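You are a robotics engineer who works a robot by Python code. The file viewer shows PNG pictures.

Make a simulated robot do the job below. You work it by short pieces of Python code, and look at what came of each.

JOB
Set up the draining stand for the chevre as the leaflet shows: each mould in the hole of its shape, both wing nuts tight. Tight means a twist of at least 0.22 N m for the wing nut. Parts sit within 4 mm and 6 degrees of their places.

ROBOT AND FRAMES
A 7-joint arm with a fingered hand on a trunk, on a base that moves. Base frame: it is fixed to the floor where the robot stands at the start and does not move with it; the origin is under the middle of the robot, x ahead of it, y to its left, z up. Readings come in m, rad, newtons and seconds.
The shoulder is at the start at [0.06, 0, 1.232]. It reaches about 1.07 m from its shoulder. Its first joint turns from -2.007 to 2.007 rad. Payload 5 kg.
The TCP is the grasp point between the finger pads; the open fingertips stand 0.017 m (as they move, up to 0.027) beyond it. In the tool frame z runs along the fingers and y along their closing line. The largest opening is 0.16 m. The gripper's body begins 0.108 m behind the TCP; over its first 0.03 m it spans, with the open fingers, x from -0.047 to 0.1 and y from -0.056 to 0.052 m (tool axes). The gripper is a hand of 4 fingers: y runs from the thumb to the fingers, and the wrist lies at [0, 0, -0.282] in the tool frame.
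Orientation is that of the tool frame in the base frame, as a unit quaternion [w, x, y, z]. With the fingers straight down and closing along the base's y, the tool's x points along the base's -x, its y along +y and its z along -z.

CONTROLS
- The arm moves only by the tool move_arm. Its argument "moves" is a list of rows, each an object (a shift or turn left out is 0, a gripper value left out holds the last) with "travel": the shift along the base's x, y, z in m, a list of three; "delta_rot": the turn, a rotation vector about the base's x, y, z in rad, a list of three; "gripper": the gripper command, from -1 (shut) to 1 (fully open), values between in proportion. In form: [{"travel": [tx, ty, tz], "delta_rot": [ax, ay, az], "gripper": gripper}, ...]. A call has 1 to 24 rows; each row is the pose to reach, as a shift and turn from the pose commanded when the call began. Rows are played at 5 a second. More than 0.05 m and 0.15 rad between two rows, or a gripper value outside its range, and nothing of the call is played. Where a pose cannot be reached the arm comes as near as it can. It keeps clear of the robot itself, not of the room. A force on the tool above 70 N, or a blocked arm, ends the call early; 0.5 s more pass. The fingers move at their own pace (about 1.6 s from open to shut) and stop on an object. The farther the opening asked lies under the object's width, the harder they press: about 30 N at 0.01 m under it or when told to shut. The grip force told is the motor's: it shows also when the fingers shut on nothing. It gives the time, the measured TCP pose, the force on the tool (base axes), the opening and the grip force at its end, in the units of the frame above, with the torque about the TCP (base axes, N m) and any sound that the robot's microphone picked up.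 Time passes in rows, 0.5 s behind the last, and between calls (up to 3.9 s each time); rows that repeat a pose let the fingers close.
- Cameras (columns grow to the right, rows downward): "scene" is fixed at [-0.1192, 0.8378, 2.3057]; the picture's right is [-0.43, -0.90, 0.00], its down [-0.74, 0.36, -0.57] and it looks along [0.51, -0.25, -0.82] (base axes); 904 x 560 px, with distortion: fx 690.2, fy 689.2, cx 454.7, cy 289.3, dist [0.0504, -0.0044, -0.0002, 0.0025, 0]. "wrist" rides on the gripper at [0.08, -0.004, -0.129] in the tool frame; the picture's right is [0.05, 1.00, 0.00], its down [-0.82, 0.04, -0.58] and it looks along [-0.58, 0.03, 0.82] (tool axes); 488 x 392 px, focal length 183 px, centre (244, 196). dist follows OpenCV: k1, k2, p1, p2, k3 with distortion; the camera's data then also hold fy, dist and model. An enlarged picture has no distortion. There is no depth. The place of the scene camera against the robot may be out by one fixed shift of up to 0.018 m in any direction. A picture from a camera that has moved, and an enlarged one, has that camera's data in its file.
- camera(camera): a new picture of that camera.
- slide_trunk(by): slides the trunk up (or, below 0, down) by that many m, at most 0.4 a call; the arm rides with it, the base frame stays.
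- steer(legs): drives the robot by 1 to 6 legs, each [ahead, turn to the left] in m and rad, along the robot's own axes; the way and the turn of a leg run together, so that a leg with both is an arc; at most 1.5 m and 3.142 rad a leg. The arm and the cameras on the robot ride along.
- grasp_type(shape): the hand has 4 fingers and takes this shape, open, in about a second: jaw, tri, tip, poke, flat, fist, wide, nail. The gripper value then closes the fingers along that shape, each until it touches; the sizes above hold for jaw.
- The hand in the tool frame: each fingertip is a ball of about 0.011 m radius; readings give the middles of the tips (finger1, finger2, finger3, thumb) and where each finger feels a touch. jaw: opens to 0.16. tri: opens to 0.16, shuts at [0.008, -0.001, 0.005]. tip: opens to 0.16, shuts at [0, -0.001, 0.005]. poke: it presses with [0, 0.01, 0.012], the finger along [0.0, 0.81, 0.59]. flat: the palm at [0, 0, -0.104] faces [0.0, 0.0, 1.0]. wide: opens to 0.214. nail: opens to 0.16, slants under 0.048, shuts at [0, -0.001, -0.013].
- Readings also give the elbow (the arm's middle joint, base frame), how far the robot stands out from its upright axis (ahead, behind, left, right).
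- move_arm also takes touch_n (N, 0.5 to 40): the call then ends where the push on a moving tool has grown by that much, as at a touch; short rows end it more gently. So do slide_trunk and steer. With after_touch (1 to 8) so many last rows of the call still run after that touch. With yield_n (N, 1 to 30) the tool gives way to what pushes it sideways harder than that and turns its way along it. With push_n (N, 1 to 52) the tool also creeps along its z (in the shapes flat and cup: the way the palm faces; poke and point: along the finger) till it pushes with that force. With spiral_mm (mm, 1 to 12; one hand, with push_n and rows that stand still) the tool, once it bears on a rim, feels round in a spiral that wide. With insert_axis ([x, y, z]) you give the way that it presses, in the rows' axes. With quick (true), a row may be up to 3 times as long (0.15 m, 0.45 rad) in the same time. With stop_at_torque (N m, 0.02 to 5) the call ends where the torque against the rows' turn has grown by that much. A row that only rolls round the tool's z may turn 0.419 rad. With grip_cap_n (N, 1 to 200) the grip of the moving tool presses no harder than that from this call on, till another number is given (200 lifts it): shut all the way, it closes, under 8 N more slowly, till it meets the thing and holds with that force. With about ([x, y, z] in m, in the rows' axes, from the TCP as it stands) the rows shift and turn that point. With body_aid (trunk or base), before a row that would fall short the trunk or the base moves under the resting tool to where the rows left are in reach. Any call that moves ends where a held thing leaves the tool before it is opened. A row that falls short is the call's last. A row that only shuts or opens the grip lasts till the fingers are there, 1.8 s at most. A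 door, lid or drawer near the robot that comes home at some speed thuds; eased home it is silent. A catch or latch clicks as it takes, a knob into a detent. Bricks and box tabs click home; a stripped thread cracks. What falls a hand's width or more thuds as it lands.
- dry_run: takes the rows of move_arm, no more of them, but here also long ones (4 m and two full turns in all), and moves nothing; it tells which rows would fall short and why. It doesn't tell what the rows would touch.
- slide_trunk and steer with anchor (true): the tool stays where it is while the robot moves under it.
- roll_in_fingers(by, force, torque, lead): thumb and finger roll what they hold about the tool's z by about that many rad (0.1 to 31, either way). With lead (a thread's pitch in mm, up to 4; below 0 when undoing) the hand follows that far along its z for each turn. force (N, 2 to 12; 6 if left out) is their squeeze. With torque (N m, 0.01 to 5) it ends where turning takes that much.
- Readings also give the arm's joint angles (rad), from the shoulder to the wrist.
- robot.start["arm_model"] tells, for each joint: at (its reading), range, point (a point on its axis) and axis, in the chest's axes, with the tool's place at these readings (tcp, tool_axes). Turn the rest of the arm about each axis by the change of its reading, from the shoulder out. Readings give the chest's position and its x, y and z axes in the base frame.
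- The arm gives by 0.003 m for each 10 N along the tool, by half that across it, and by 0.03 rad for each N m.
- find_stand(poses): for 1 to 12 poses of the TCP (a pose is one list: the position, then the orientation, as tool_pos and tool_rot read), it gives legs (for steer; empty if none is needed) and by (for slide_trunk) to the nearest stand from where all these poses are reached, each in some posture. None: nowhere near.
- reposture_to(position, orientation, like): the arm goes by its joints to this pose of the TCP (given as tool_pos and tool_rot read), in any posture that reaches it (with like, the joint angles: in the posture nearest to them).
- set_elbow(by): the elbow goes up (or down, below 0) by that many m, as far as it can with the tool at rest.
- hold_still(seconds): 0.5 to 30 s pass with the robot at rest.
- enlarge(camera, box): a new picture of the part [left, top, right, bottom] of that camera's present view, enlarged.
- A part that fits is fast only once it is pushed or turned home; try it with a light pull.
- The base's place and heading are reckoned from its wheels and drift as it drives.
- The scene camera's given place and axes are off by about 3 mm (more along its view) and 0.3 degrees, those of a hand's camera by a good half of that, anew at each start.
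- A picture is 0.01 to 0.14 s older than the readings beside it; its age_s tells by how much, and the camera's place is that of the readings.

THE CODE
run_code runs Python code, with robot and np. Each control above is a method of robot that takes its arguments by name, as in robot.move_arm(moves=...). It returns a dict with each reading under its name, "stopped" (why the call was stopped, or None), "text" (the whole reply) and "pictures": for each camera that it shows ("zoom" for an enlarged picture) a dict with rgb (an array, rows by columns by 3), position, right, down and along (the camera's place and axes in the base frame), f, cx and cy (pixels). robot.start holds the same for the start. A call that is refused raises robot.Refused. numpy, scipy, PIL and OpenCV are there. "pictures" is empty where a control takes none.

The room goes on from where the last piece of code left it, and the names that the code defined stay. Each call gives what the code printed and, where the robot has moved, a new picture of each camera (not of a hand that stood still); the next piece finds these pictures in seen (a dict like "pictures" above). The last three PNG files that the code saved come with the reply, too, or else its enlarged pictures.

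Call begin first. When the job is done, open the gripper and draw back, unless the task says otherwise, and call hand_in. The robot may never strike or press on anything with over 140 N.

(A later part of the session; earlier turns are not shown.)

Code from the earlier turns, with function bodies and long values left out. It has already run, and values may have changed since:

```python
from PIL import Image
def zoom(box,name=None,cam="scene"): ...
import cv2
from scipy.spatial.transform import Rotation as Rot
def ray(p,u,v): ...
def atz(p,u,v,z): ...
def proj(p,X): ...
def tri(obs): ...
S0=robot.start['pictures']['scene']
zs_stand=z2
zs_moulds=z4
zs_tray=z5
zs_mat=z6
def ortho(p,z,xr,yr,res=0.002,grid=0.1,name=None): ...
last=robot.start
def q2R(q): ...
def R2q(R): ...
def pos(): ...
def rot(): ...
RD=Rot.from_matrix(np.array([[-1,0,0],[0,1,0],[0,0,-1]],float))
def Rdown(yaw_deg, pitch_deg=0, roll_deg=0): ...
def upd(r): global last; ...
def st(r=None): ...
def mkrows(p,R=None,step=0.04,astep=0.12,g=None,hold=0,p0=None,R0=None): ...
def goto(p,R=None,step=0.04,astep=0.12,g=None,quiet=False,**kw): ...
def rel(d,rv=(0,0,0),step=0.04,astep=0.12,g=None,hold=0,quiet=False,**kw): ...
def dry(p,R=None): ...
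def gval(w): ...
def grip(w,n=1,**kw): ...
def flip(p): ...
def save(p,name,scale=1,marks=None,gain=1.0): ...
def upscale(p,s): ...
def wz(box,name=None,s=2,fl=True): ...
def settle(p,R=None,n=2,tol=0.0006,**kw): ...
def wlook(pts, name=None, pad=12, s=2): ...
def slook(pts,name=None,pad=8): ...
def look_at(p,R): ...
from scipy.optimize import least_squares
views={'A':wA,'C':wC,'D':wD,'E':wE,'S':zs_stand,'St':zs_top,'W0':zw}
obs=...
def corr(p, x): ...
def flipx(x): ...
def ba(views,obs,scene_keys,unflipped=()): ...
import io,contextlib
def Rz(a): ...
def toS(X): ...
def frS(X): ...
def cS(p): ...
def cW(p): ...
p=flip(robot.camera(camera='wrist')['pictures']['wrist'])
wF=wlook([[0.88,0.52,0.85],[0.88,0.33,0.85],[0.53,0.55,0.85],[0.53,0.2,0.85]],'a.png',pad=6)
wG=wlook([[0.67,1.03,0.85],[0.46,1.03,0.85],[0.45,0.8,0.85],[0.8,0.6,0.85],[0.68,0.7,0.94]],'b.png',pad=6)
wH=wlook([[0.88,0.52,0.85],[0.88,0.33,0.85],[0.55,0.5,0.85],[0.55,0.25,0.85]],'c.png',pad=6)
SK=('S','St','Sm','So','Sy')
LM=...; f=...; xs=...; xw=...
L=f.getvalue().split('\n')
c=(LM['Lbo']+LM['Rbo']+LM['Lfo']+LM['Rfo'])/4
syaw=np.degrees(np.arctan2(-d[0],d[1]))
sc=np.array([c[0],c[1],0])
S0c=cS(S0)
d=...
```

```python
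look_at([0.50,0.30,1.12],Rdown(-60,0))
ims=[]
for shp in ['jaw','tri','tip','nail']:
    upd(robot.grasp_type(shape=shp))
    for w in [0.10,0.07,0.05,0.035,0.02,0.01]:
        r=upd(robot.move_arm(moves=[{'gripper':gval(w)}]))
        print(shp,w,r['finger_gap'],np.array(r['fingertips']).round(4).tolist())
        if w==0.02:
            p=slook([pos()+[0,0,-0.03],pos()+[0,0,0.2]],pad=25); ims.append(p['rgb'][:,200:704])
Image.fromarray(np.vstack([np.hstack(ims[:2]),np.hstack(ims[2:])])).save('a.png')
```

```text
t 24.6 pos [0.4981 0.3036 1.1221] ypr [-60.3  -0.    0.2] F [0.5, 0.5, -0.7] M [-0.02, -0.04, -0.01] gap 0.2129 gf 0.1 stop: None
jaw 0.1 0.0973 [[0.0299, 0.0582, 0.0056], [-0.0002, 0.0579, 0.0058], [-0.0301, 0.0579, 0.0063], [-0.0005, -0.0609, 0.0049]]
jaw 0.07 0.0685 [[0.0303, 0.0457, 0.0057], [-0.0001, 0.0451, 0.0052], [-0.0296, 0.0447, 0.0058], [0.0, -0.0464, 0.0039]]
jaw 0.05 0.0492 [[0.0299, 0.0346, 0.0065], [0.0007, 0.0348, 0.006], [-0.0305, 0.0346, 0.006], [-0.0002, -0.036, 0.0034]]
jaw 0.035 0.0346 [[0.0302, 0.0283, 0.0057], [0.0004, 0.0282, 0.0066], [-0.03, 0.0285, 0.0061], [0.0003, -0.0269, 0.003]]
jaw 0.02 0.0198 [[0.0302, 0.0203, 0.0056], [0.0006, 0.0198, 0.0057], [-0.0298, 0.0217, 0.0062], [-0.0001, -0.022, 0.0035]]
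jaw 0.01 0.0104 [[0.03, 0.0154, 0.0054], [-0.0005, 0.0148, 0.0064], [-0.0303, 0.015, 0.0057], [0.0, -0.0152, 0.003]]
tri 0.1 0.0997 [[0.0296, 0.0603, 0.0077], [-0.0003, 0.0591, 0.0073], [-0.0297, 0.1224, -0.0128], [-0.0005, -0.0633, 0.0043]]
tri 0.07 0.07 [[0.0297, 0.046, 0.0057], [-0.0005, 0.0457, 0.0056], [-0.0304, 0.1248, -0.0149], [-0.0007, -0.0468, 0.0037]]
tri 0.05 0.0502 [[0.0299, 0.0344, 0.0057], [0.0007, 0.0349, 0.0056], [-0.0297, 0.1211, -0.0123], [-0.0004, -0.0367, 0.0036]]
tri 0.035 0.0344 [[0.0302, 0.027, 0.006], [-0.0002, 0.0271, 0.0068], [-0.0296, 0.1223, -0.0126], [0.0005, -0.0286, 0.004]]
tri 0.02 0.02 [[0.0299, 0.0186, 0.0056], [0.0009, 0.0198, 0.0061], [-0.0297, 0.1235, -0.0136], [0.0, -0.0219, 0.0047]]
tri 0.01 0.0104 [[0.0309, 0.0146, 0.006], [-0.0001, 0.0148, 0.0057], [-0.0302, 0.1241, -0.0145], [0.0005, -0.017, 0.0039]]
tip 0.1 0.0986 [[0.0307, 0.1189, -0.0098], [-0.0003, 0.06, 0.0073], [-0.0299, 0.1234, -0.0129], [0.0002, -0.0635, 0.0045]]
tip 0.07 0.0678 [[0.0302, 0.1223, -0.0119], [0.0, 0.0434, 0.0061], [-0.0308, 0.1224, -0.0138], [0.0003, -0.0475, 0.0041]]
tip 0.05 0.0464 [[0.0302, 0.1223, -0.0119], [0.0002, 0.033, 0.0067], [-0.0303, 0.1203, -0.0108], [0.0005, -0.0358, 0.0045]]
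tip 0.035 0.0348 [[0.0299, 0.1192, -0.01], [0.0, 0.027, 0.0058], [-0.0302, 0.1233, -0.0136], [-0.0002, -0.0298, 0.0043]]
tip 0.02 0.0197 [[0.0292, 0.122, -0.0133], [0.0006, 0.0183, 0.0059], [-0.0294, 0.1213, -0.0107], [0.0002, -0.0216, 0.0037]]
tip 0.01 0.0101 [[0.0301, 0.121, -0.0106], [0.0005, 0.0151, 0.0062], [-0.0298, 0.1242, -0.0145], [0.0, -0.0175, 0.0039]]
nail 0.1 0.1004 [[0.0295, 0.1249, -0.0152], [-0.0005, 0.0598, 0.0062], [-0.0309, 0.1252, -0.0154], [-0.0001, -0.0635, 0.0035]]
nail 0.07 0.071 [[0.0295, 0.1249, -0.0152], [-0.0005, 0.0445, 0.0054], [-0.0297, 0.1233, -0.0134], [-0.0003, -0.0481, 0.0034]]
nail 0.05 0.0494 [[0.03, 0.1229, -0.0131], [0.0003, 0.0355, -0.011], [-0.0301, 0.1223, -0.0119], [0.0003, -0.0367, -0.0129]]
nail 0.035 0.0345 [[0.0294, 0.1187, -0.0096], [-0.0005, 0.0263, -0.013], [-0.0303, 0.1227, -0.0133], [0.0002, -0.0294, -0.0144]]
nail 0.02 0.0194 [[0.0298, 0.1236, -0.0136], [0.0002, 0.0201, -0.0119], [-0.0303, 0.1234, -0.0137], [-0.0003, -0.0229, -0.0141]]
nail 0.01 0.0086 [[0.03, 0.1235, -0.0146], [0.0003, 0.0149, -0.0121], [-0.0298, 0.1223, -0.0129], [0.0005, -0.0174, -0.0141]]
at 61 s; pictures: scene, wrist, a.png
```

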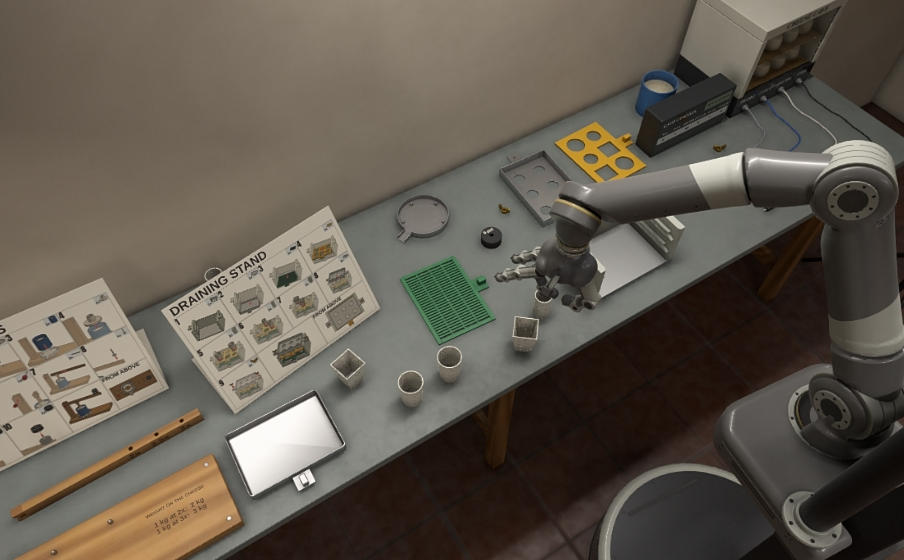

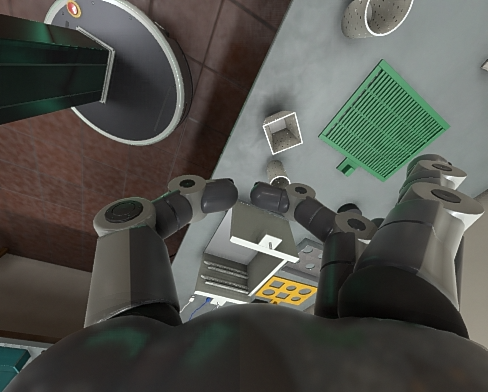

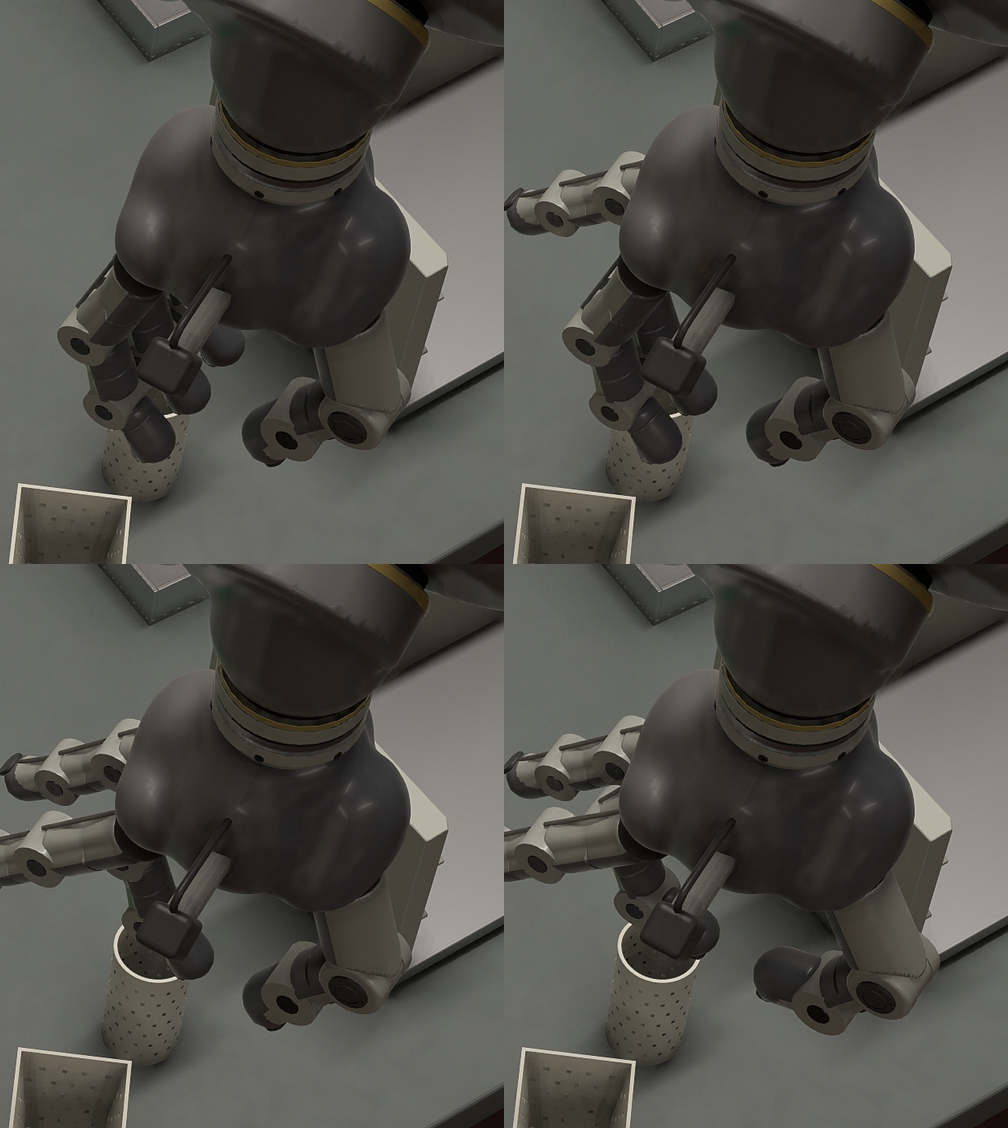

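```python
from scipy.ndimage import map_coordinates, gaussian_filter
DR=np.zeros(3)  # drift: world = Rz(DR[2]) odom + DR[:2]
def o2w(X): return Rz(DR[2]).apply(np.array(X,float))+np.array([DR[0],DR[1],0])
def w2o(X): return Rz(-DR[2]).apply(np.array(X,float)-np.array([DR[0],DR[1],0]))
def pos(): return o2w(last['tool_pos'])
def rot(): return Rz(DR[2])*q2R(last['tool_rot'])
def base():
    b=last['robot x, y, heading'];X=o2w([b[0],b[1],0]);return np.array([X[0],X[1],np.degrees(b[2])+DR[2]])
def st(r=None):
    r=last
    e=(rot()*RD.inv()).as_euler('ZYX',degrees=True)
    extra={k:v for k,v in r.items() if k in('sound','sounds','touch','touches','heard')}
    print('t',r['t'],'pos',pos(),'S',toS(pos())[:2],'ypr',np.round(e,1),'F',r['force'],'M',r['moment'],'gap',r['finger_gap'],'gf',r['grasp_force'],'stop:',r['stopped'],extra or '')
def worows(rows):
    out=[]
    for r in rows:
        q=dict(r)
        for k in('travel','delta_rot'):
            if k in q:q[k]=[float(a) for a in Rz(-DR[2]).apply(np.array(q[k],float))]
        out.append(q)
    return out
KNOWN={'stopped','text','t','tool_pos','tool_rot','force','moment','finger_gap','grasp_force','shape','fingertips','joint angles','elbow','trunk travel left (down, up)','robot x, y, heading','stands out','chest position','chest axes','pictures',"joints allow a turn about the tool's z of"}
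def mv(rows,**kw):
    for k in('about','insert_axis'):
        if k in kw: kw[k]=[float(a) for a in Rz(-DR[2]).apply(np.array(kw[k],float))]
    r=upd(robot.move_arm(moves=worows(rows),**kw))
    ex=[l for l in r['text'].split('\n') if l.split(':')[0] not in KNOWN]
    if ex and VERB: print('   >>',' | '.join(ex))
    return r
VERB=True
def goto(p,R=None,step=0.04,astep=0.12,g=None,quiet=False,**kw):
    for k in range(20):
        rows=mkrows(p,R,step,astep,g)
        r=mv(rows[:24],**kw)
        if r['stopped'] or len(rows)<=24: break
    if not quiet or r['stopped']: st()
    return r
def rel(d,rv=(0,0,0),step=0.04,astep=0.12,g=None,hold=0,quiet=False,**kw):
    d=np.array(d,float);rv=np.array(rv,float)
    n=max(1,int(np.ceil(np.linalg.norm(d)/step-1e-9)),int(np.ceil(np.linalg.norm(rv)/astep-1e-9)))
    rows=[]
    for i in list(range(1,n+1))+[n]*hold:
        row={'travel':d*i/n,'delta_rot':rv*i/n}
        if g is not None: row['gripper']=float(g)
        rows.append(row)
    r=mv(rows,**kw)
    if not quiet or r['stopped']: st()
    return r
def dry(p,R=None):
    r=robot.dry_run(moves=worows(mkrows(p,R,step=0.2,astep=0.5))); print('dry:',r['text'].split('\nfingertips')[0]); return r
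def grip(w,n=1,**kw):
    r=mv([{'gripper':gval(w)}]*n,**kw); st(); return r
def wworld(p):
    q=corr(p,xw);R=Rz(DR[2])
    q['position']=o2w(q['position'])
    for k in('right','down','along'):q[k]=R.apply(q[k])
    return q
def wfull(name=None,s=2,gain=1):
    q=wworld(flip(robot.camera(camera='wrist')['pictures']['wrist']));q=upscale(q,s);q['tp']=pos().copy();q['tR']=rot()
    if name:save(q,name,gain=gain)
    return q
def wlook(pts,name=None,pad=8,s=2,marks=None,gain=1):
    p=wworld(flip(robot.camera(camera='wrist')['pictures']['wrist']))
    uv=np.array([488,392])-proj(p,np.array(pts,float));lo=uv.min(0)-pad;hi=uv.max(0)+pad
    c=(lo+hi)/2;w=max(hi[0]-lo[0],(hi[1]-lo[1])*488/392,82);w=min(w,487);h=w*392/488
    c[0]=np.clip(c[0],w/2,488-w/2);c[1]=np.clip(c[1],h/2,392-h/2)
    q=wworld(wz([np.ceil(c[0]-w/2),np.ceil(c[1]-h/2),c[0]+w/2,c[1]+h/2],None,s))
    q['tp']=pos().copy();q['tR']=rot()
    if name: save(q,name,marks=marks,gain=gain)
    return q
def slook(pts,name=None,pad=8,marks=None,gain=1):
    uv=proj(S0c,np.array(pts,float));lo=uv.min(0)-pad;hi=uv.max(0)+pad
    c=(lo+hi)/2;w=max(hi[0]-lo[0],(hi[1]-lo[1])*904/560,151);w=min(w,903);h=w*560/904
    c[0]=np.clip(c[0],w/2,904-w/2);c[1]=np.clip(c[1],h/2,560-h/2)
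    q=cS(zoom([np.ceil(c[0]-w/2),np.ceil(c[1]-h/2),c[0]+w/2,c[1]+h/2]))
    if name: save(q,name,marks=marks,gain=gain)
    return q
def bodyT(x,P):
    # x: x,y,z,yaw,pitch,roll (m, deg)
    return Rot.from_euler('ZYX',x[3:6],degrees=True).apply(P)+x[:3]
def polysegs(pts,closed=True):
    pts=[np.array(p,float) for p in pts];n=len(pts)
    return [(pts[i],pts[(i+1)%n]) for i in range(n if closed else n-1)]
def seg_samples(segs,ds=0.003):
    P=[];T=[]
    for a,b in segs:
        a=np.array(a,float);b=np.array(b,float);L=np.linalg.norm(b-a);n=max(1,int(L/ds))
        for t in (np.arange(n)+0.5)/n: P.append(a+(b-a)*t);T.append((b-a)/L)
    return np.array(P),np.array(T)
def fit_edges(pics,segs,x0,free=(0,1,3),search=(14,8,4,3),thr=4,name=None,ds=0.003,ridge=False):
    x=np.array(x0,float);free=list(free)
    SS=[seg_samples(s,ds) for s in (segs if isinstance(segs,tuple) else [segs]*len(pics))]
    ims=[gaussian_filter(p['rgb'].astype(float),(1.0,1.0,0)) for p in pics]
    for S in search:
        data=[]
        for p,im,(P,T) in zip(pics,ims,SS):
            uv=proj(p,bodyT(x,P));t=proj(p,bodyT(x,P+T*1e-3))-uv;t/=np.linalg.norm(t,axis=1)[:,None];n=np.stack([-t[:,1],t[:,0]],1)
            o=np.arange(-S-1,S+1.01,0.5)
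            prof=0
            for a in(-2,0,2):
                Q=uv[:,None]+n[:,None]*o[None,:,None]+a*t[:,None]-0.5
                prof=prof+np.stack([map_coordinates(im[...,c],[Q[...,1],Q[...,0]],order=1,mode='nearest') for c in range(3)],-1)/3
            if ridge:
                m=prof.mean(-1);g=m[:,1:-1]-np.median(m,axis=1)[:,None]
            else: g=np.linalg.norm(prof[:,2:]-prof[:,:-2],axis=-1)
            oo=o[1:-1];gw=g*np.exp(-0.5*(oo/(S*1.0))**2)
            k=gw[:,1:-1].argmax(1)+1;i=np.arange(len(k))
            den=g[i,k-1]-2*g[i,k]+g[i,k+1];sub=np.where(den<-1e-6,0.5*(g[i,k-1]-g[i,k+1])/np.minimum(den,-1e-6),0).clip(-1,1)
            h,w=im.shape[:2]
            ok=(g[i,k]>thr)&(uv[:,0]>3)&(uv[:,0]<w-3)&(uv[:,1]>3)&(uv[:,1]<h-3)
            data.append((p,P[ok],(uv+n*(oo[k]+sub*0.5)[:,None])[ok],n[ok]))
        sc_=np.array([1e-3]*3+[0.3]*3)[free]
        def res(y):
            z=x.copy();z[free]=y
            return np.concatenate([((proj(p,bodyT(z,P))-q)*n).sum(1) for p,P,q,n in data if len(P)])
        s=least_squares(res,x[free],loss='cauchy',f_scale=max(0.8,S/5),x_scale=sc_);x[free]=s.x
    r=res(x[free]);print('fit',np.round(x,4),'n',len(r),'of',sum(len(P) for P,T in SS),'inl',int((abs(r)<1.5).sum()),'med',round(float(np.median(abs(r))),2))
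    if name:
        for (p,(P,T)),nm in zip(zip(pics,SS),name if isinstance(name,(list,tuple)) else [name]):
            if nm is None: continue
            im=p['rgb'].copy()
            for u,v in proj(p,bodyT(x,P)): cv2.circle(im,(int(round(u-0.5)),int(round(v-0.5))),1,(255,0,0),-1)
            Image.fromarray(im).save(nm)
    return x
ZT=0.990
stand_segs=[]
for sg in(1,-1):
    stand_segs+=polysegs([[-0.078,sg*0.111,ZT],[0.084,sg*0.111,ZT],[0.084,sg*0.129,ZT],[0.016,sg*0.129,ZT]],False)
    stand_segs+=polysegs([[-0.026,sg*0.129,ZT],[-0.084,sg*0.129,ZT],[-0.084,sg*0.116,ZT]],False)
    stand_segs+=polysegs([[0.0147,sg*0.131,ZT],[0.0147,sg*0.1642,ZT],[-0.0243,sg*0.1642,ZT],[-0.0243,sg*0.131,ZT]],False)
stand_segs+=[([0.075,-0.105,0.9695],[0.075,0.105,0.9695])]
for k in 'ABCDE':
    fit_edges([wworld(views[k])],stand_segs,[0.688,0.001,0,6.0,0,0],name='a.png' if k=='E' else None)
fit_edges([cS(zs_stand)],stand_segs,[0.688,0.001,0,6.0,0,0],name='b.png')
```

```text
fit [0.687  0.0003 0.     6.3058 0.     0.    ] n 339 of 350 inl 234 med 0.81
fit [ 0.6884 -0.0021  0.      6.132   0.      0.    ] n 347 of 350 inl 228 med 0.62
fit [ 0.6863 -0.0013  0.      6.3199  0.      0.    ] n 350 of 350 inl 215 med 0.63
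fit [ 0.6866 -0.0005  0.      6.3393  0.      0.    ] n 350 of 350 inl 225 med 0.64
fit [ 0.6874 -0.0009  0.      6.3882  0.      0.    ] n 323 of 350 inl 201 med 1.11
fit [ 0.687  -0.0002  0.      6.277   0.      0.    ] n 348 of 350 inl 252 med 0.75
at 61 s; pictures: a.png, b.png
```

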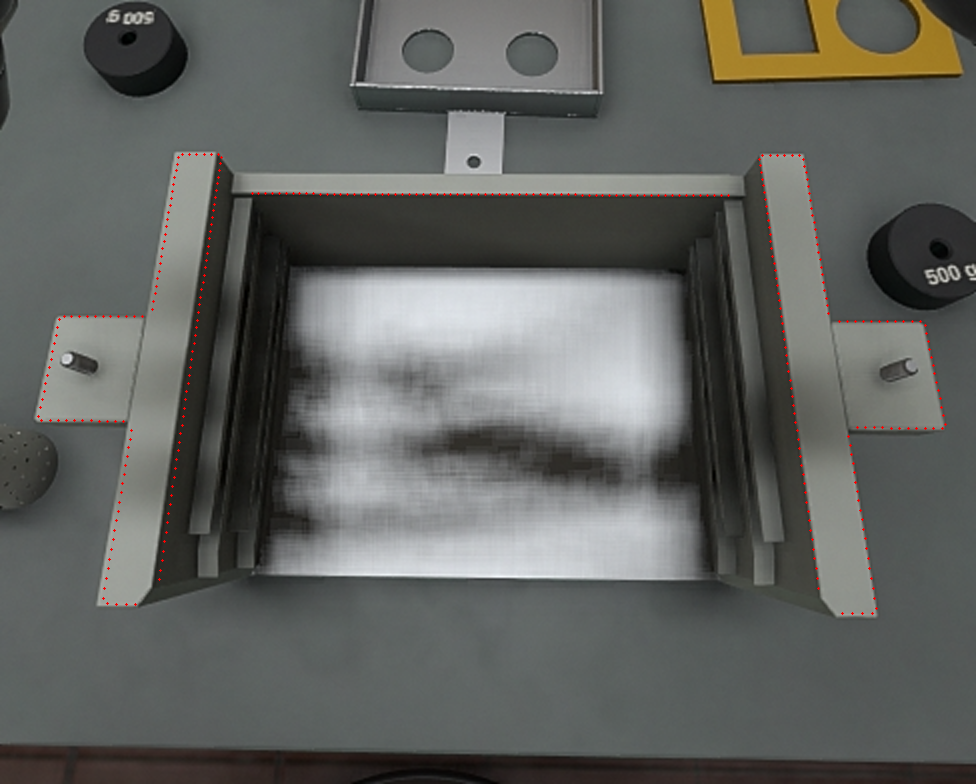

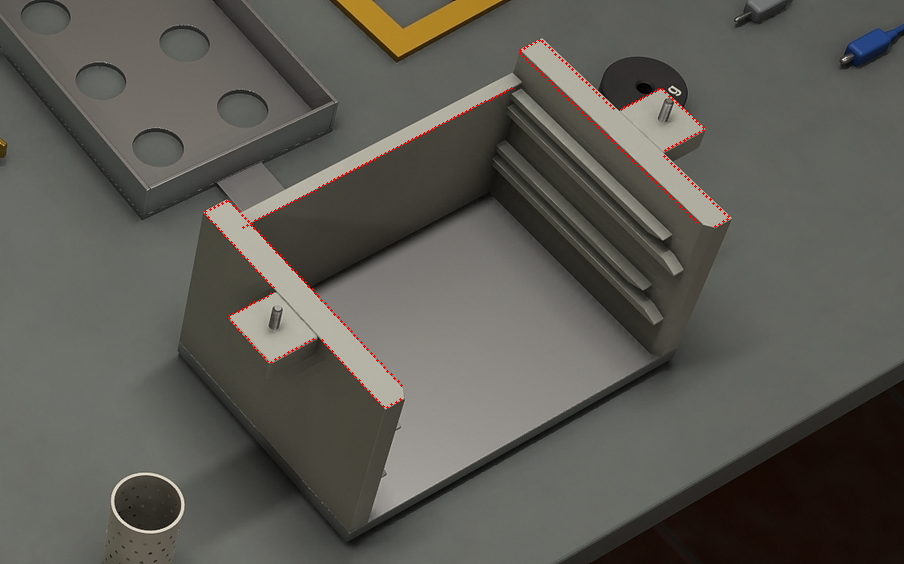

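```python
stand_segs=[]
for sg in(1,-1):
    stand_segs+=polysegs([[-0.078,sg*0.1118,ZT],[0.0843,sg*0.1118,ZT],[0.0843,sg*0.1296,ZT],[0.016,sg*0.1296,ZT]],False)
    stand_segs+=polysegs([[-0.026,sg*0.1296,ZT],[-0.0843,sg*0.1296,ZT],[-0.0843,sg*0.117,ZT]],False)
    stand_segs+=polysegs([[0.0147,sg*0.131,ZT],[0.0147,sg*0.1644,ZT],[-0.0246,sg*0.1644,ZT],[-0.0246,sg*0.131,ZT]],False)
stand_segs+=[([0.075,-0.105,0.9695],[0.075,0.105,0.9695])]
upd(robot.grasp_type(shape='wide'))
goto([0.42,0.0,1.18],Rdown(0))
r=upd(robot.steer(legs=[[0,np.radians(80)],[0.37,0],[0,np.radians(-74)]]));print(r['text']);print(base())
```

```text
t 64.6 pos [0.4219 0.0027 1.1778] S [-0.2632  0.0323] ypr [ 0.2 -0.5  0.1] F [0.1, -0.4, -0.9] M [0.01, 0.01, 0.0] gap 0.2131 gf 0.1 stop: None 
t: 73.5
tool_pos: [0.4502, 0.4387, 1.1777]
tool_rot: [0.002, -0.086, 0.996, 0.0]
force: [0.3, 0.2, 0.0]
moment: [0.0, 0.03, -0.01]
finger_gap: 0.2131
grasp_force: 0.0
shape: wide
fingertips: [[0.0302, 0.1181, -0.0124], [-0.0001, 0.118, -0.0111], [-0.0297, 0.1183, -0.0113], [0.0001, -0.1199, -0.0161]]
joint angles: [0.642, -0.126, 0.606, 2.192, -0.258, 1.236, -1.997]
elbow: [0.0916, 0.4015, 1.6219]
trunk travel left (down, up): [-0.841, 0.149]
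robot x, y, heading: [0.0346, 0.3666, 0.171]
stands out: [0.481, 0.302, 0.345, 0.345]
chest position: [0.0357, 0.3659, 1.2318]
chest axes: [[0.9857, 0.1685, 0.0], [-0.1685, 0.9857, -0.0001], [0.0, 0.0001, 1.0]]
[0.0346 0.3666 9.7976]
at 74 s; pictures: scene, wrist
```

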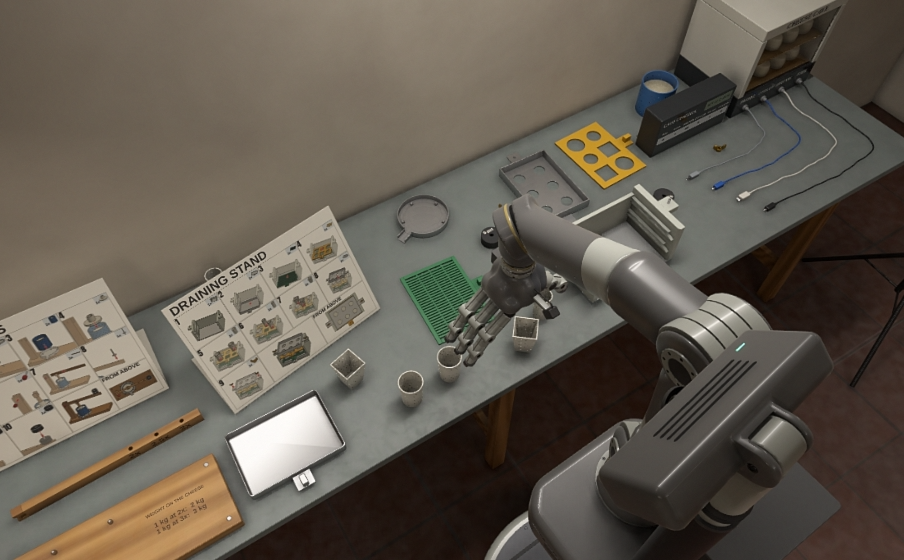

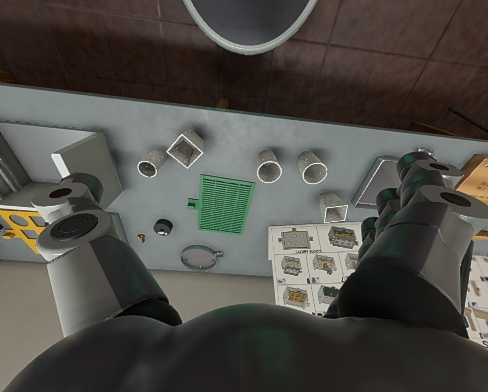

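```python
standbox=frS([[-0.085,0.13,0.85],[-0.085,-0.13,0.85],[-0.085,0.13,0.99],[-0.085,-0.13,0.99],[0.085,0.13,0.99],[0.085,-0.13,0.99],[0,0.165,1.0],[0,-0.165,1.0]])
def reloc(p,x,xref):
    # x: body pose as seen with the present drift, xref: its known world pose
    global DR
    da=xref[3]-x[3]
    t=np.array(xref[:3])-Rz(da).apply(x[:3])
    n=Rz(da).apply([DR[0],DR[1],0])+t
    DR=np.array([n[0],n[1],DR[2]+da]);print('DR',DR)
def standx(): return np.array([sc[0],sc[1],0,syaw,0,0])
wM=wlook([LM['M1'],LM['M2'],LM['M3'],LM['M4']],pad=20)
mat_segs=polysegs([[0.079,0.110,0],[0.079,-0.110,0],[-0.079,-0.110,0],[-0.079,-0.022,0]],False)+polysegs([[-0.079,0.022,0],[-0.079,0.110,0],[0.079,0.110,0]],False)
mc=np.mean([LM['M%d'%i] for i in(1,2,3,4)],0)
xm0=fit_edges([cS(zs_mat),wworld(wF),wworld(wH)],mat_segs,[mc[0],mc[1],0.855,92.4,0,0],search=(3,2))
xm1=fit_edges([wM],mat_segs,xm0,search=(30,20,10,5,3),name='b.png')
look_at(frS([-0.06,0,1.12]),Rdown(6,-5))
w1=wlook(standbox,pad=15)
x1=fit_edges([w1],stand_segs,standx(),search=(40,25,14,8,4,3),name='a.png')
```

```text
fit [ 0.7648  0.4355  0.855  92.073   0.      0.    ] n 704 of 705 inl 486 med 0.78
fit [ 0.7622  0.4393  0.855  92.5518  0.      0.    ] n 169 of 235 inl 153 med 0.47
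t 77.1 pos [ 0.6329 -0.0084  1.1222] S [-0.0546 -0.0019] ypr [ 6.2  5.1 -0.2] F [-0.2, 0.4, -1.0] M [0.0, -0.01, 0.02] gap 0.2131 gf 0.1 stop: None 
fit [0.6739 0.0033 0.     6.7392 0.     0.    ] n 348 of 348 inl 342 med 0.39
at 77 s; pictures: scene, wrist, b.png, a.png
```

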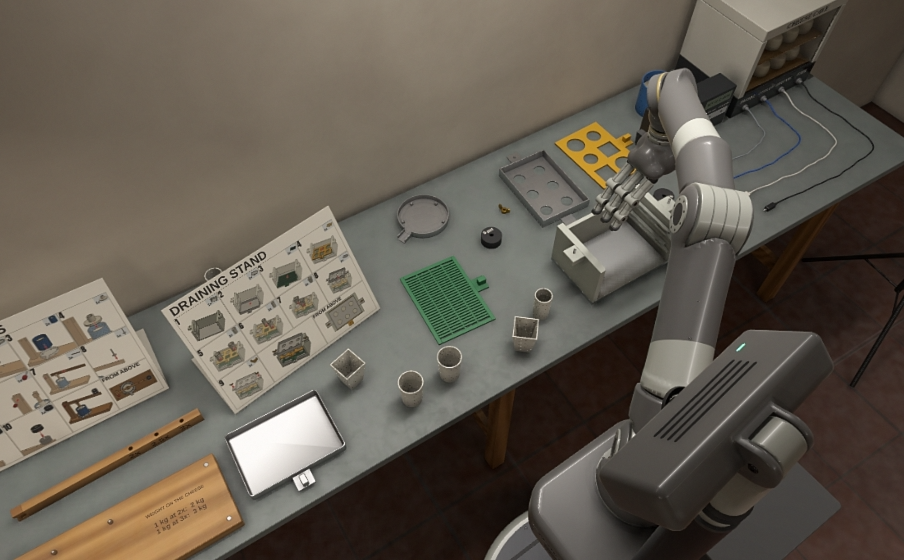

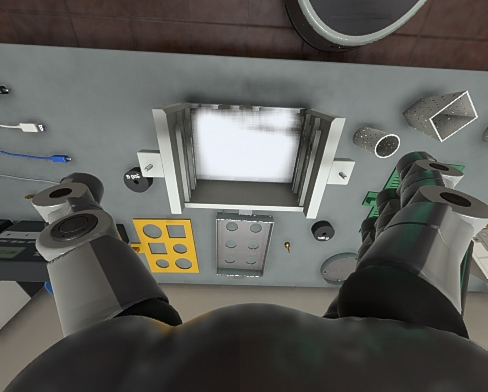

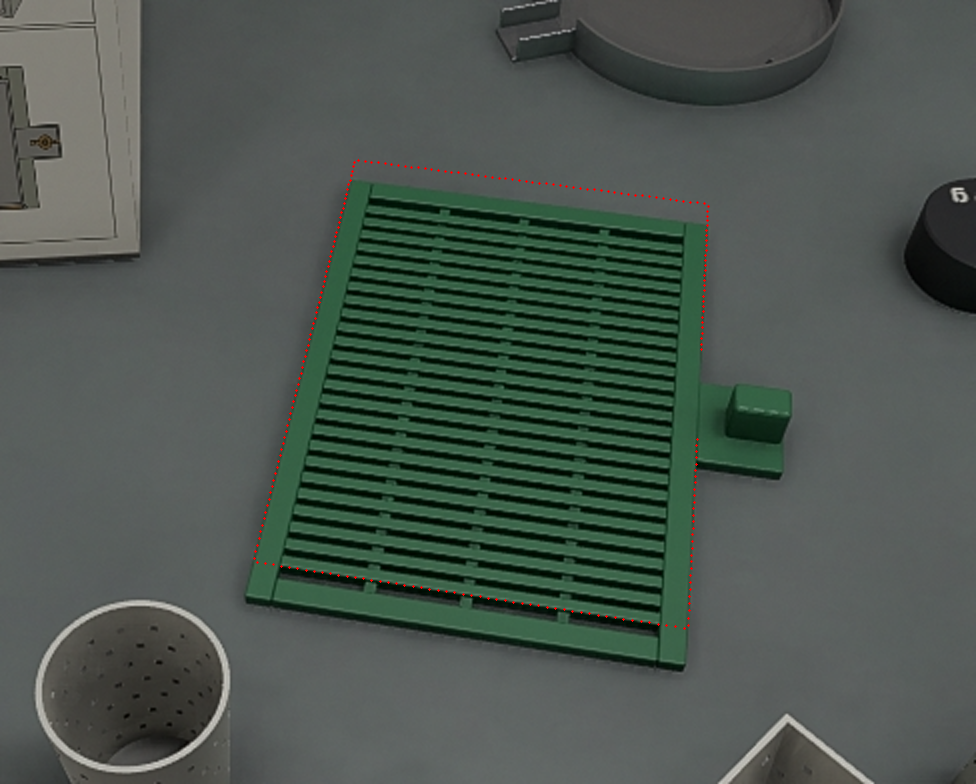

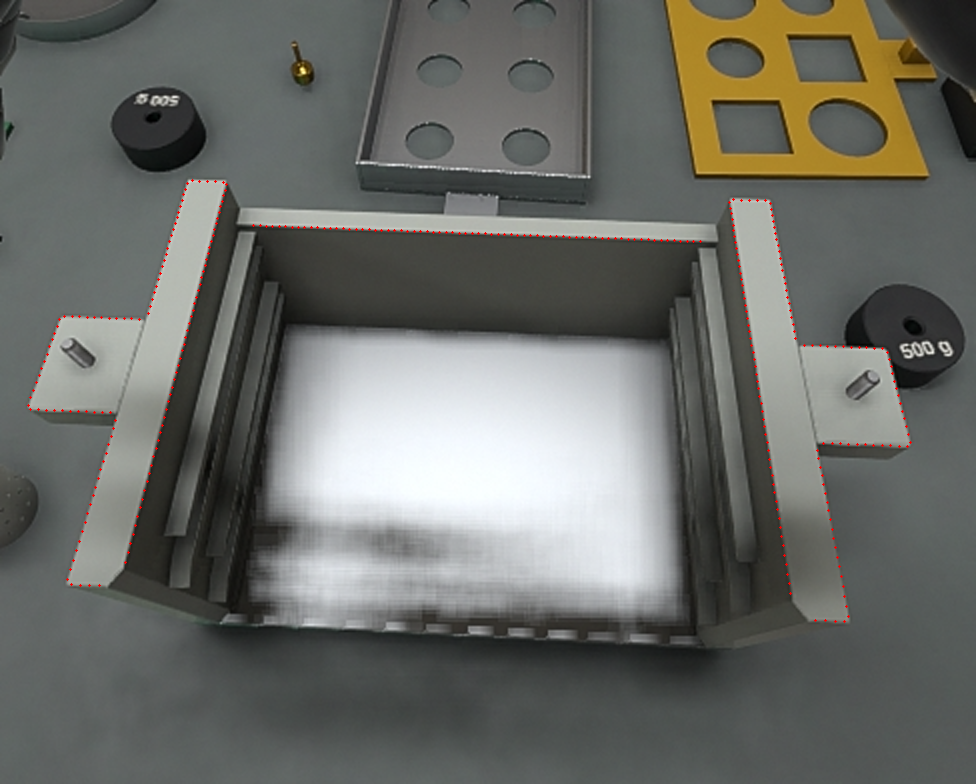

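```python
def rew(p,Dold):
    # re-express a wrist picture made with drift Dold in the present drift
    q=dict(p);R=Rz(DR[2]-Dold[2]);t=np.array([Dold[0],Dold[1],0])
    q['position']=R.apply(p['position']-t)+np.array([DR[0],DR[1],0])
    for k in('right','down','along'):q[k]=R.apply(p[k])
    return q
D0=DR.copy();reloc(w1,x1,standx())
xm1=fit_edges([rew(wM,D0)],mat_segs,xm0,search=(8,5,3))
goto([0.45,0.45,1.12],Rdown(5),quiet=True)
look_at([0.47,0.91,1.05],Rdown(5,-5))
traybox=[[0.66,1.03,0.87],[0.67,0.81,0.87],[0.5,1.03,0.87],[0.5,0.8,0.87],[0.45,0.9,0.85]]
wT1=wlook(traybox,'a.png')
look_at([0.42,0.88,0.98],Rdown(12,15))
wT2=wlook(traybox,'b.png')
```

```text
DR [ 0.0131  0.0015 -0.4566]
fit [ 0.7638  0.4341  0.855  92.1116  0.      0.    ] n 235 of 235 inl 165 med 0.65
t 83.4 pos [0.4695 0.9117 1.053 ] S [-0.1163  0.9305] ypr [4.8 4.7 0.2] F [0.4, 0.0, 0.2] M [0.01, 0.01, 0.01] gap 0.2128 gf 0.1 stop: None 
t 85.1 pos [0.4221 0.8818 0.9802] S [-0.1668  0.9061] ypr [ 12.2 -14.8  -0. ] F [-0.3, -0.3, -0.3] M [-0.01, 0.02, -0.01] gap 0.2128 gf 0.0 stop: None
at 85 s; pictures: scene, wrist, a.png, b.png
```

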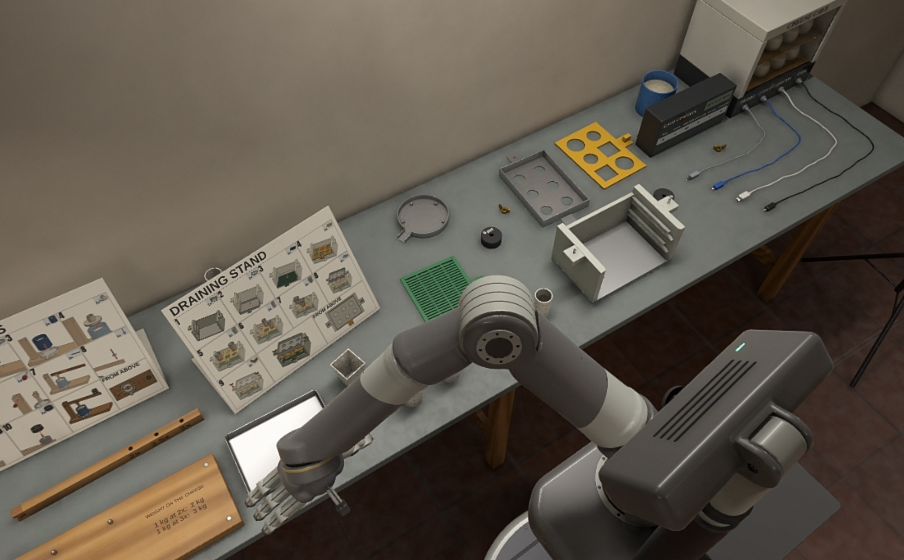

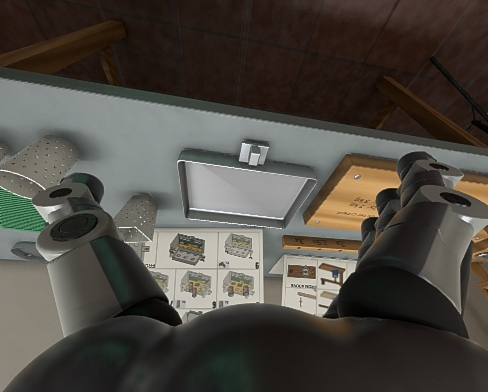

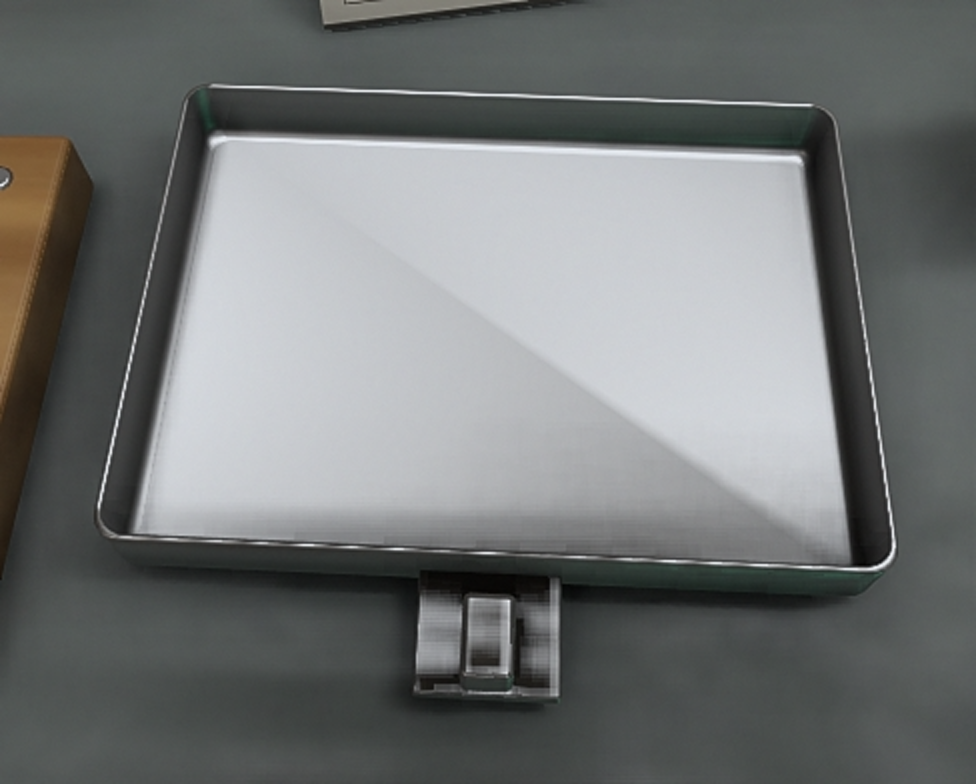

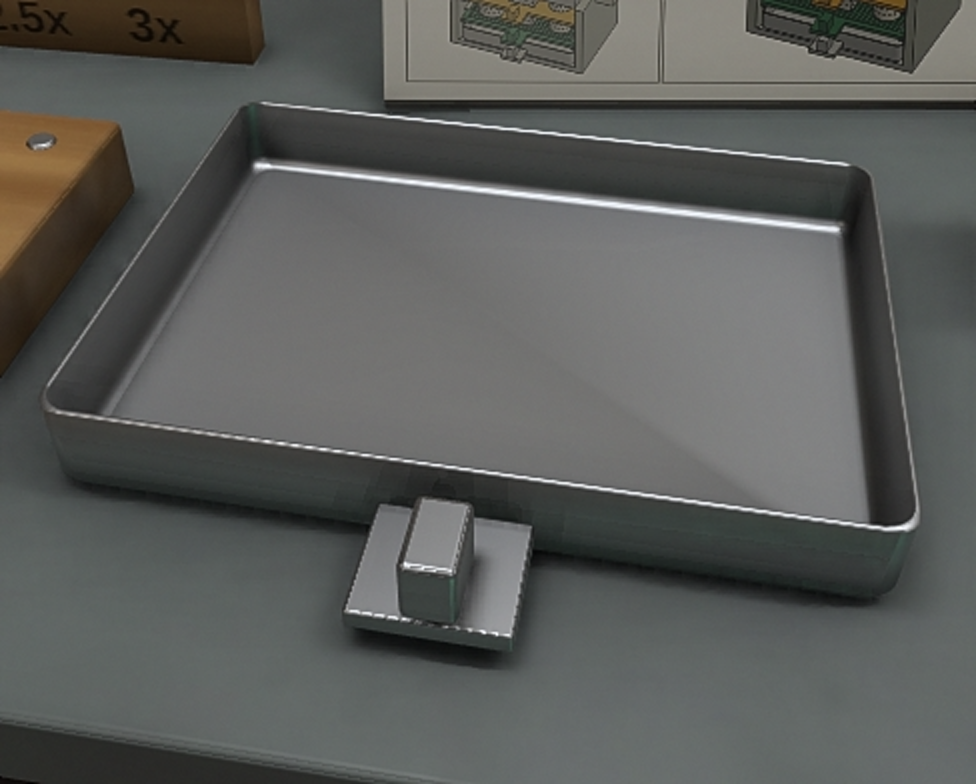

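```python
sy=cS(zs_tray)
print('handle top',tri([(wT1,488,634),(wT2,436,535)]),tri([(wT1,488,634),(wT2,436,535),(sy,512,445)]))
for n,a,b in [('hb far L',(466,594),(418,498)),('hb far R',(515,596),(473,503)),('hb near L',(461,674),(398,567)),('hb near R',(512,676),(458,572)),('tab near L',(413,692),(343,612)),('tab near R',(560,697),(513,636)),('tab far L',(419,573),(380,505)),('tab far R',(561,577),(533,526))]:
    print(n,tri([(wT1,*a),(wT2,*b)]))
def tray_segs(a,b): return [([a,-b+0.01,0],[a,b-0.01,0]),([-a,-b+0.01,0],[-a,b-0.01,0]),([-a+0.01,b,0],[a-0.01,b,0]),([-a+0.01,-b,0],[a-0.01,-b,0])]
for z in(0.872,0.875,0.878):
    print(z,[atz(wT1,*uv,z)[:2] for uv in[(500,94),(500,552),(140,310),(864,330)]],[atz(wT2,*uv,z)[:2] for uv in[(560,134),(480,469),(140,252),(895,340)]])
```

```text
handle top (array([0.4697, 0.9089, 0.8787]), [0.0009163570529477088, 0.0009163570529475648]) (array([0.4698, 0.9088, 0.8788]), [0.0007712076818518945, 0.001075632271129273, 0.0003767887436162025])
hb far L (array([0.479 , 0.9161, 0.8786]), [0.001061880158675062, 0.0010618801586748724])
hb far R (array([0.48  , 0.9031, 0.8799]), [0.000945225255653494, 0.0009452252556534004])
hb near L (array([0.4589, 0.9143, 0.8787]), [0.0008330934790726699, 0.0008330934790726522])
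hb near R (array([0.4601, 0.9011, 0.8801]), [0.0005598695769634257, 0.000559869576963197])
tab near L (array([0.4558, 0.9271, 0.8615]), [0.0009774373040404294, 0.0009774373040406235])
tab near R (array([0.46  , 0.8881, 0.8616]), [0.0008011093398971994, 0.0008011093398971361])
tab far L (array([0.4875, 0.9301, 0.8618]), [0.00041620136839383074, 0.000416201368393831])
tab far R (array([0.4916, 0.8911, 0.862 ]), [0.0009403966657472235, 0.0009403966657472311])
0.872 [array([0.6512, 0.9278]), array([0.4937, 0.9078]), array([0.553 , 1.0266]), array([0.5762, 0.8072])] [array([0.6563, 0.9235]), array([0.4969, 0.9072]), array([0.5528, 1.0305]), array([0.5758, 0.8084])]
0.875 [array([0.6488, 0.9276]), array([0.4928, 0.9077]), array([0.5515, 1.0254]), array([0.5745, 0.8081])] [array([0.6514, 0.9226]), array([0.4943, 0.9065]), array([0.5494, 1.0281]), array([0.572, 0.809])]
0.878 [array([0.6464, 0.9273]), array([0.4919, 0.9077]), array([0.5501, 1.0243]), array([0.5729, 0.809 ])] [array([0.6466, 0.9216]), array([0.4917, 0.9058]), array([0.546 , 1.0256]), array([0.5683, 0.8097])]
at 85 s; pictures: none, as the robot has not moved
```

```python
for a,b in[(0.077,0.108),(0.0775,0.1085),(0.078,0.109),(0.0775,0.109),(0.078,0.1085)]:
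    print(a,b,end=' ');xt=fit_edges([wT1,wT2,sy],tray_segs(a,b),[0.570,0.918,0.876,5.5,0,0],free=(0,1,2,3),search=(10,6,4,3),ridge=True,thr=10)
for p in(wT1,wT2,sy): fit_edges([p],tray_segs(0.0775,0.1085),[0.570,0.918,0.876,5.5,0,0],search=(10,6,4,3),ridge=True,thr=10)
xt=fit_edges([wT1,wT2],tray_segs(0.0775,0.1085),[0.570,0.918,0.876,5.5,0,0],search=(10,6,4,3),ridge=True,thr=10,name=['a.png',None])
```

```text
0.077 0.108 fit [0.5686 0.9176 0.8786 4.77   0.     0.    ] n 606 of 654 inl 326 med 1.4
0.0775 0.1085 fit [0.5682 0.9177 0.8786 5.3586 0.     0.    ] n 651 of 660 inl 392 med 0.73
0.078 0.109 fit [0.5689 0.9178 0.8775 5.3567 0.     0.    ] n 658 of 666 inl 511 med 1.01
0.0775 0.109 fit [0.5685 0.918  0.8783 5.3022 0.     0.    ] n 606 of 666 inl 364 med 0.83
0.078 0.1085 fit [0.5689 0.9179 0.8775 5.3656 0.     0.    ] n 655 of 660 inl 465 med 0.99
fit [0.5705 0.917  0.876  5.3803 0.     0.    ] n 156 of 220 inl 132 med 0.42
fit [0.5694 0.918  0.876  5.389  0.     0.    ] n 176 of 220 inl 105 med 0.4
fit [0.5709 0.9181 0.876  5.2509 0.     0.    ] n 197 of 220 inl 155 med 0.16
fit [0.5696 0.9174 0.876  5.2253 0.     0.    ] n 359 of 440 inl 119 med 1.99
at 85 s; pictures: a.png
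```

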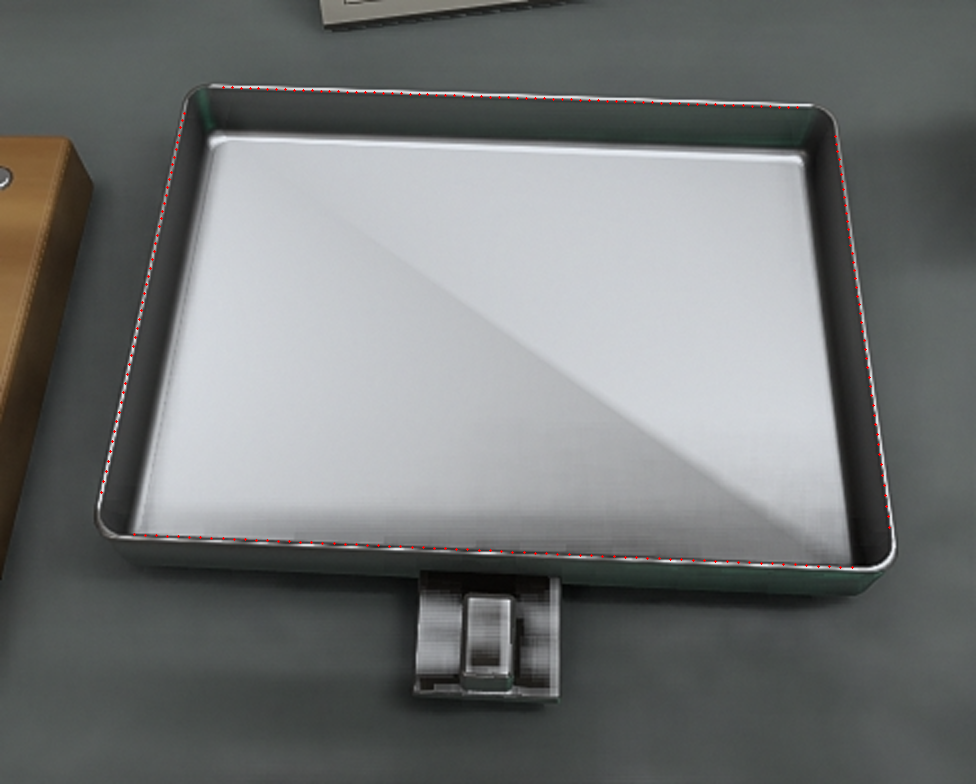

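```python
goto([0.4695,0.909,0.98],Rdown(5.35),quiet=True)
upd(robot.grasp_type(shape='tip'));grip(0.036)
goto([0.4695,0.909,0.91],Rdown(5.35),quiet=True);settle([0.4695,0.909,0.91],Rdown(5.35))
goto([0.4695,0.9095,0.880],Rdown(5.35),step=0.005,touch_n=4)
def tips(): return rot().apply(np.array(last['fingertips']))+pos()
print(tips())
w=wlook([pos()+[0,0.04,0],pos()-[0,0.04,0],pos()+[0.04,0,0],pos()-[0.03,0,0.02]],'a.png',gain=1.3)
```

```text
>> mean force: [0.17, -0.14, 0.17]
t 89.9 pos [0.4667 0.9081 0.9796] S [-0.1195  0.9273] ypr [5.5 0.1 0.1] F [0.3, -0.6, -0.3] M [0.01, -0.02, -0.02] gap 0.0335 gf 0.0 stop: None 
t 92.0 pos [0.4694 0.9074 0.9093] S [-0.1169  0.9263] ypr [ 5.4  0.3 -0.1] F [-0.4, -0.2, 0.9] M [-0.01, 0.04, 0.04] gap 0.0355 gf 0.0 stop: None 
t 93.7 pos [0.4684 0.9095 0.8801] S [-0.1177  0.9285] ypr [ 5.3 -0.1 -0.3] F [1.0, 0.3, -0.3] M [-0.01, -0.01, 0.03] gap 0.0355 gf 0.2 stop: None 
[[0.4278 1.0306 0.8935]
 [0.4658 0.9373 0.8741]
 [0.4869 1.0364 0.895 ]
 [0.4715 0.8784 0.8765]]
at 94 s; pictures: scene, wrist, a.png
```

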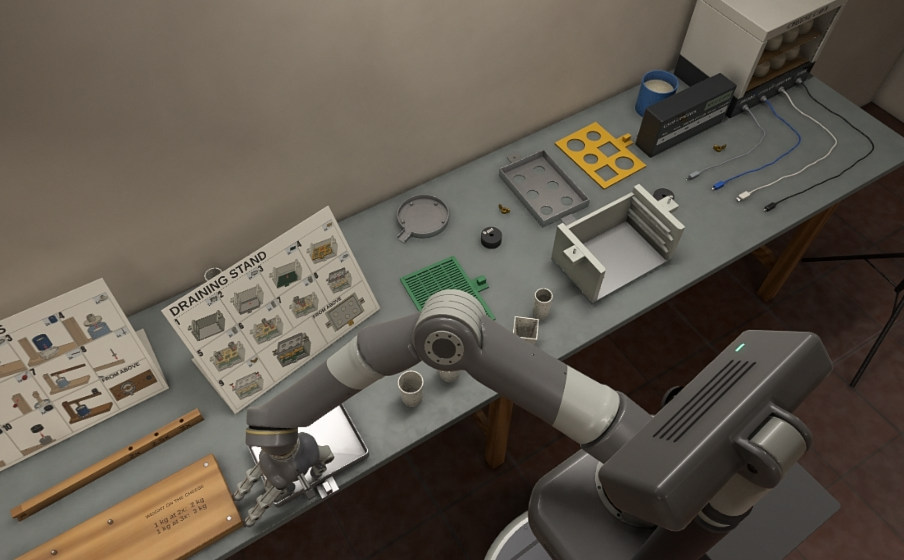

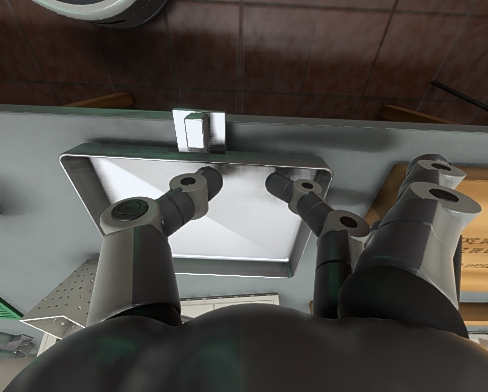

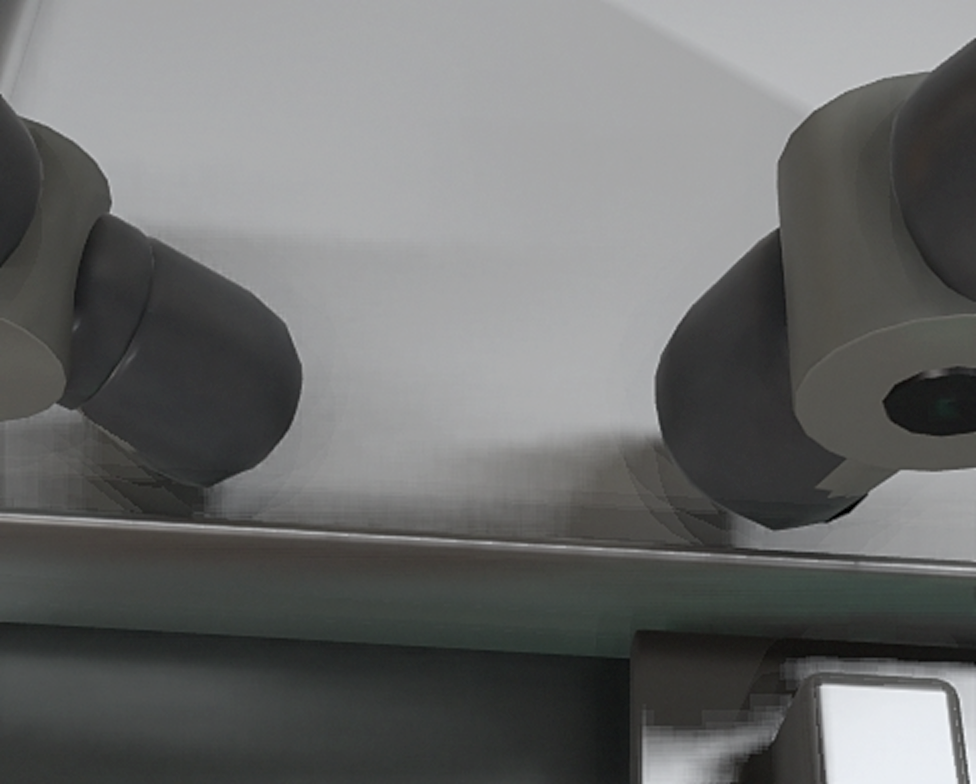

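```python
rel([0,0,0.12],step=0.02)
upd(robot.grasp_type(shape='wide'))
look_at([0.43,0.87,1.03],Rdown(5,-5))
traybox=[[0.64,1.0,0.87],[0.64,0.76,0.87],[0.44,1.0,0.87],[0.45,0.75,0.87],[0.40,0.87,0.85]]
wT1=wlook(traybox,'a.png')
ortho(wT1,0.8775,(0.38,0.68),(0.72,1.05),res=0.0004,grid=0.02,name='b.png');
```

```text
t 95.4 pos [0.4704 0.9094 0.9993] S [-0.1157  0.9282] ypr [ 5.4 -0.3 -0.2] F [-0.2, 0.7, -0.3] M [-0.01, 0.03, -0.02] gap 0.0355 gf 0.1 stop: None 
t 97.7 pos [0.4287 0.8692 1.0324] S [-0.1616  0.8928] ypr [5.1 4.8 0. ] F [0.0, -0.4, 0.2] M [0.01, 0.0, 0.0] gap 0.2134 gf 0.0 stop: None
at 98 s; pictures: scene, wrist, a.png, b.png
```

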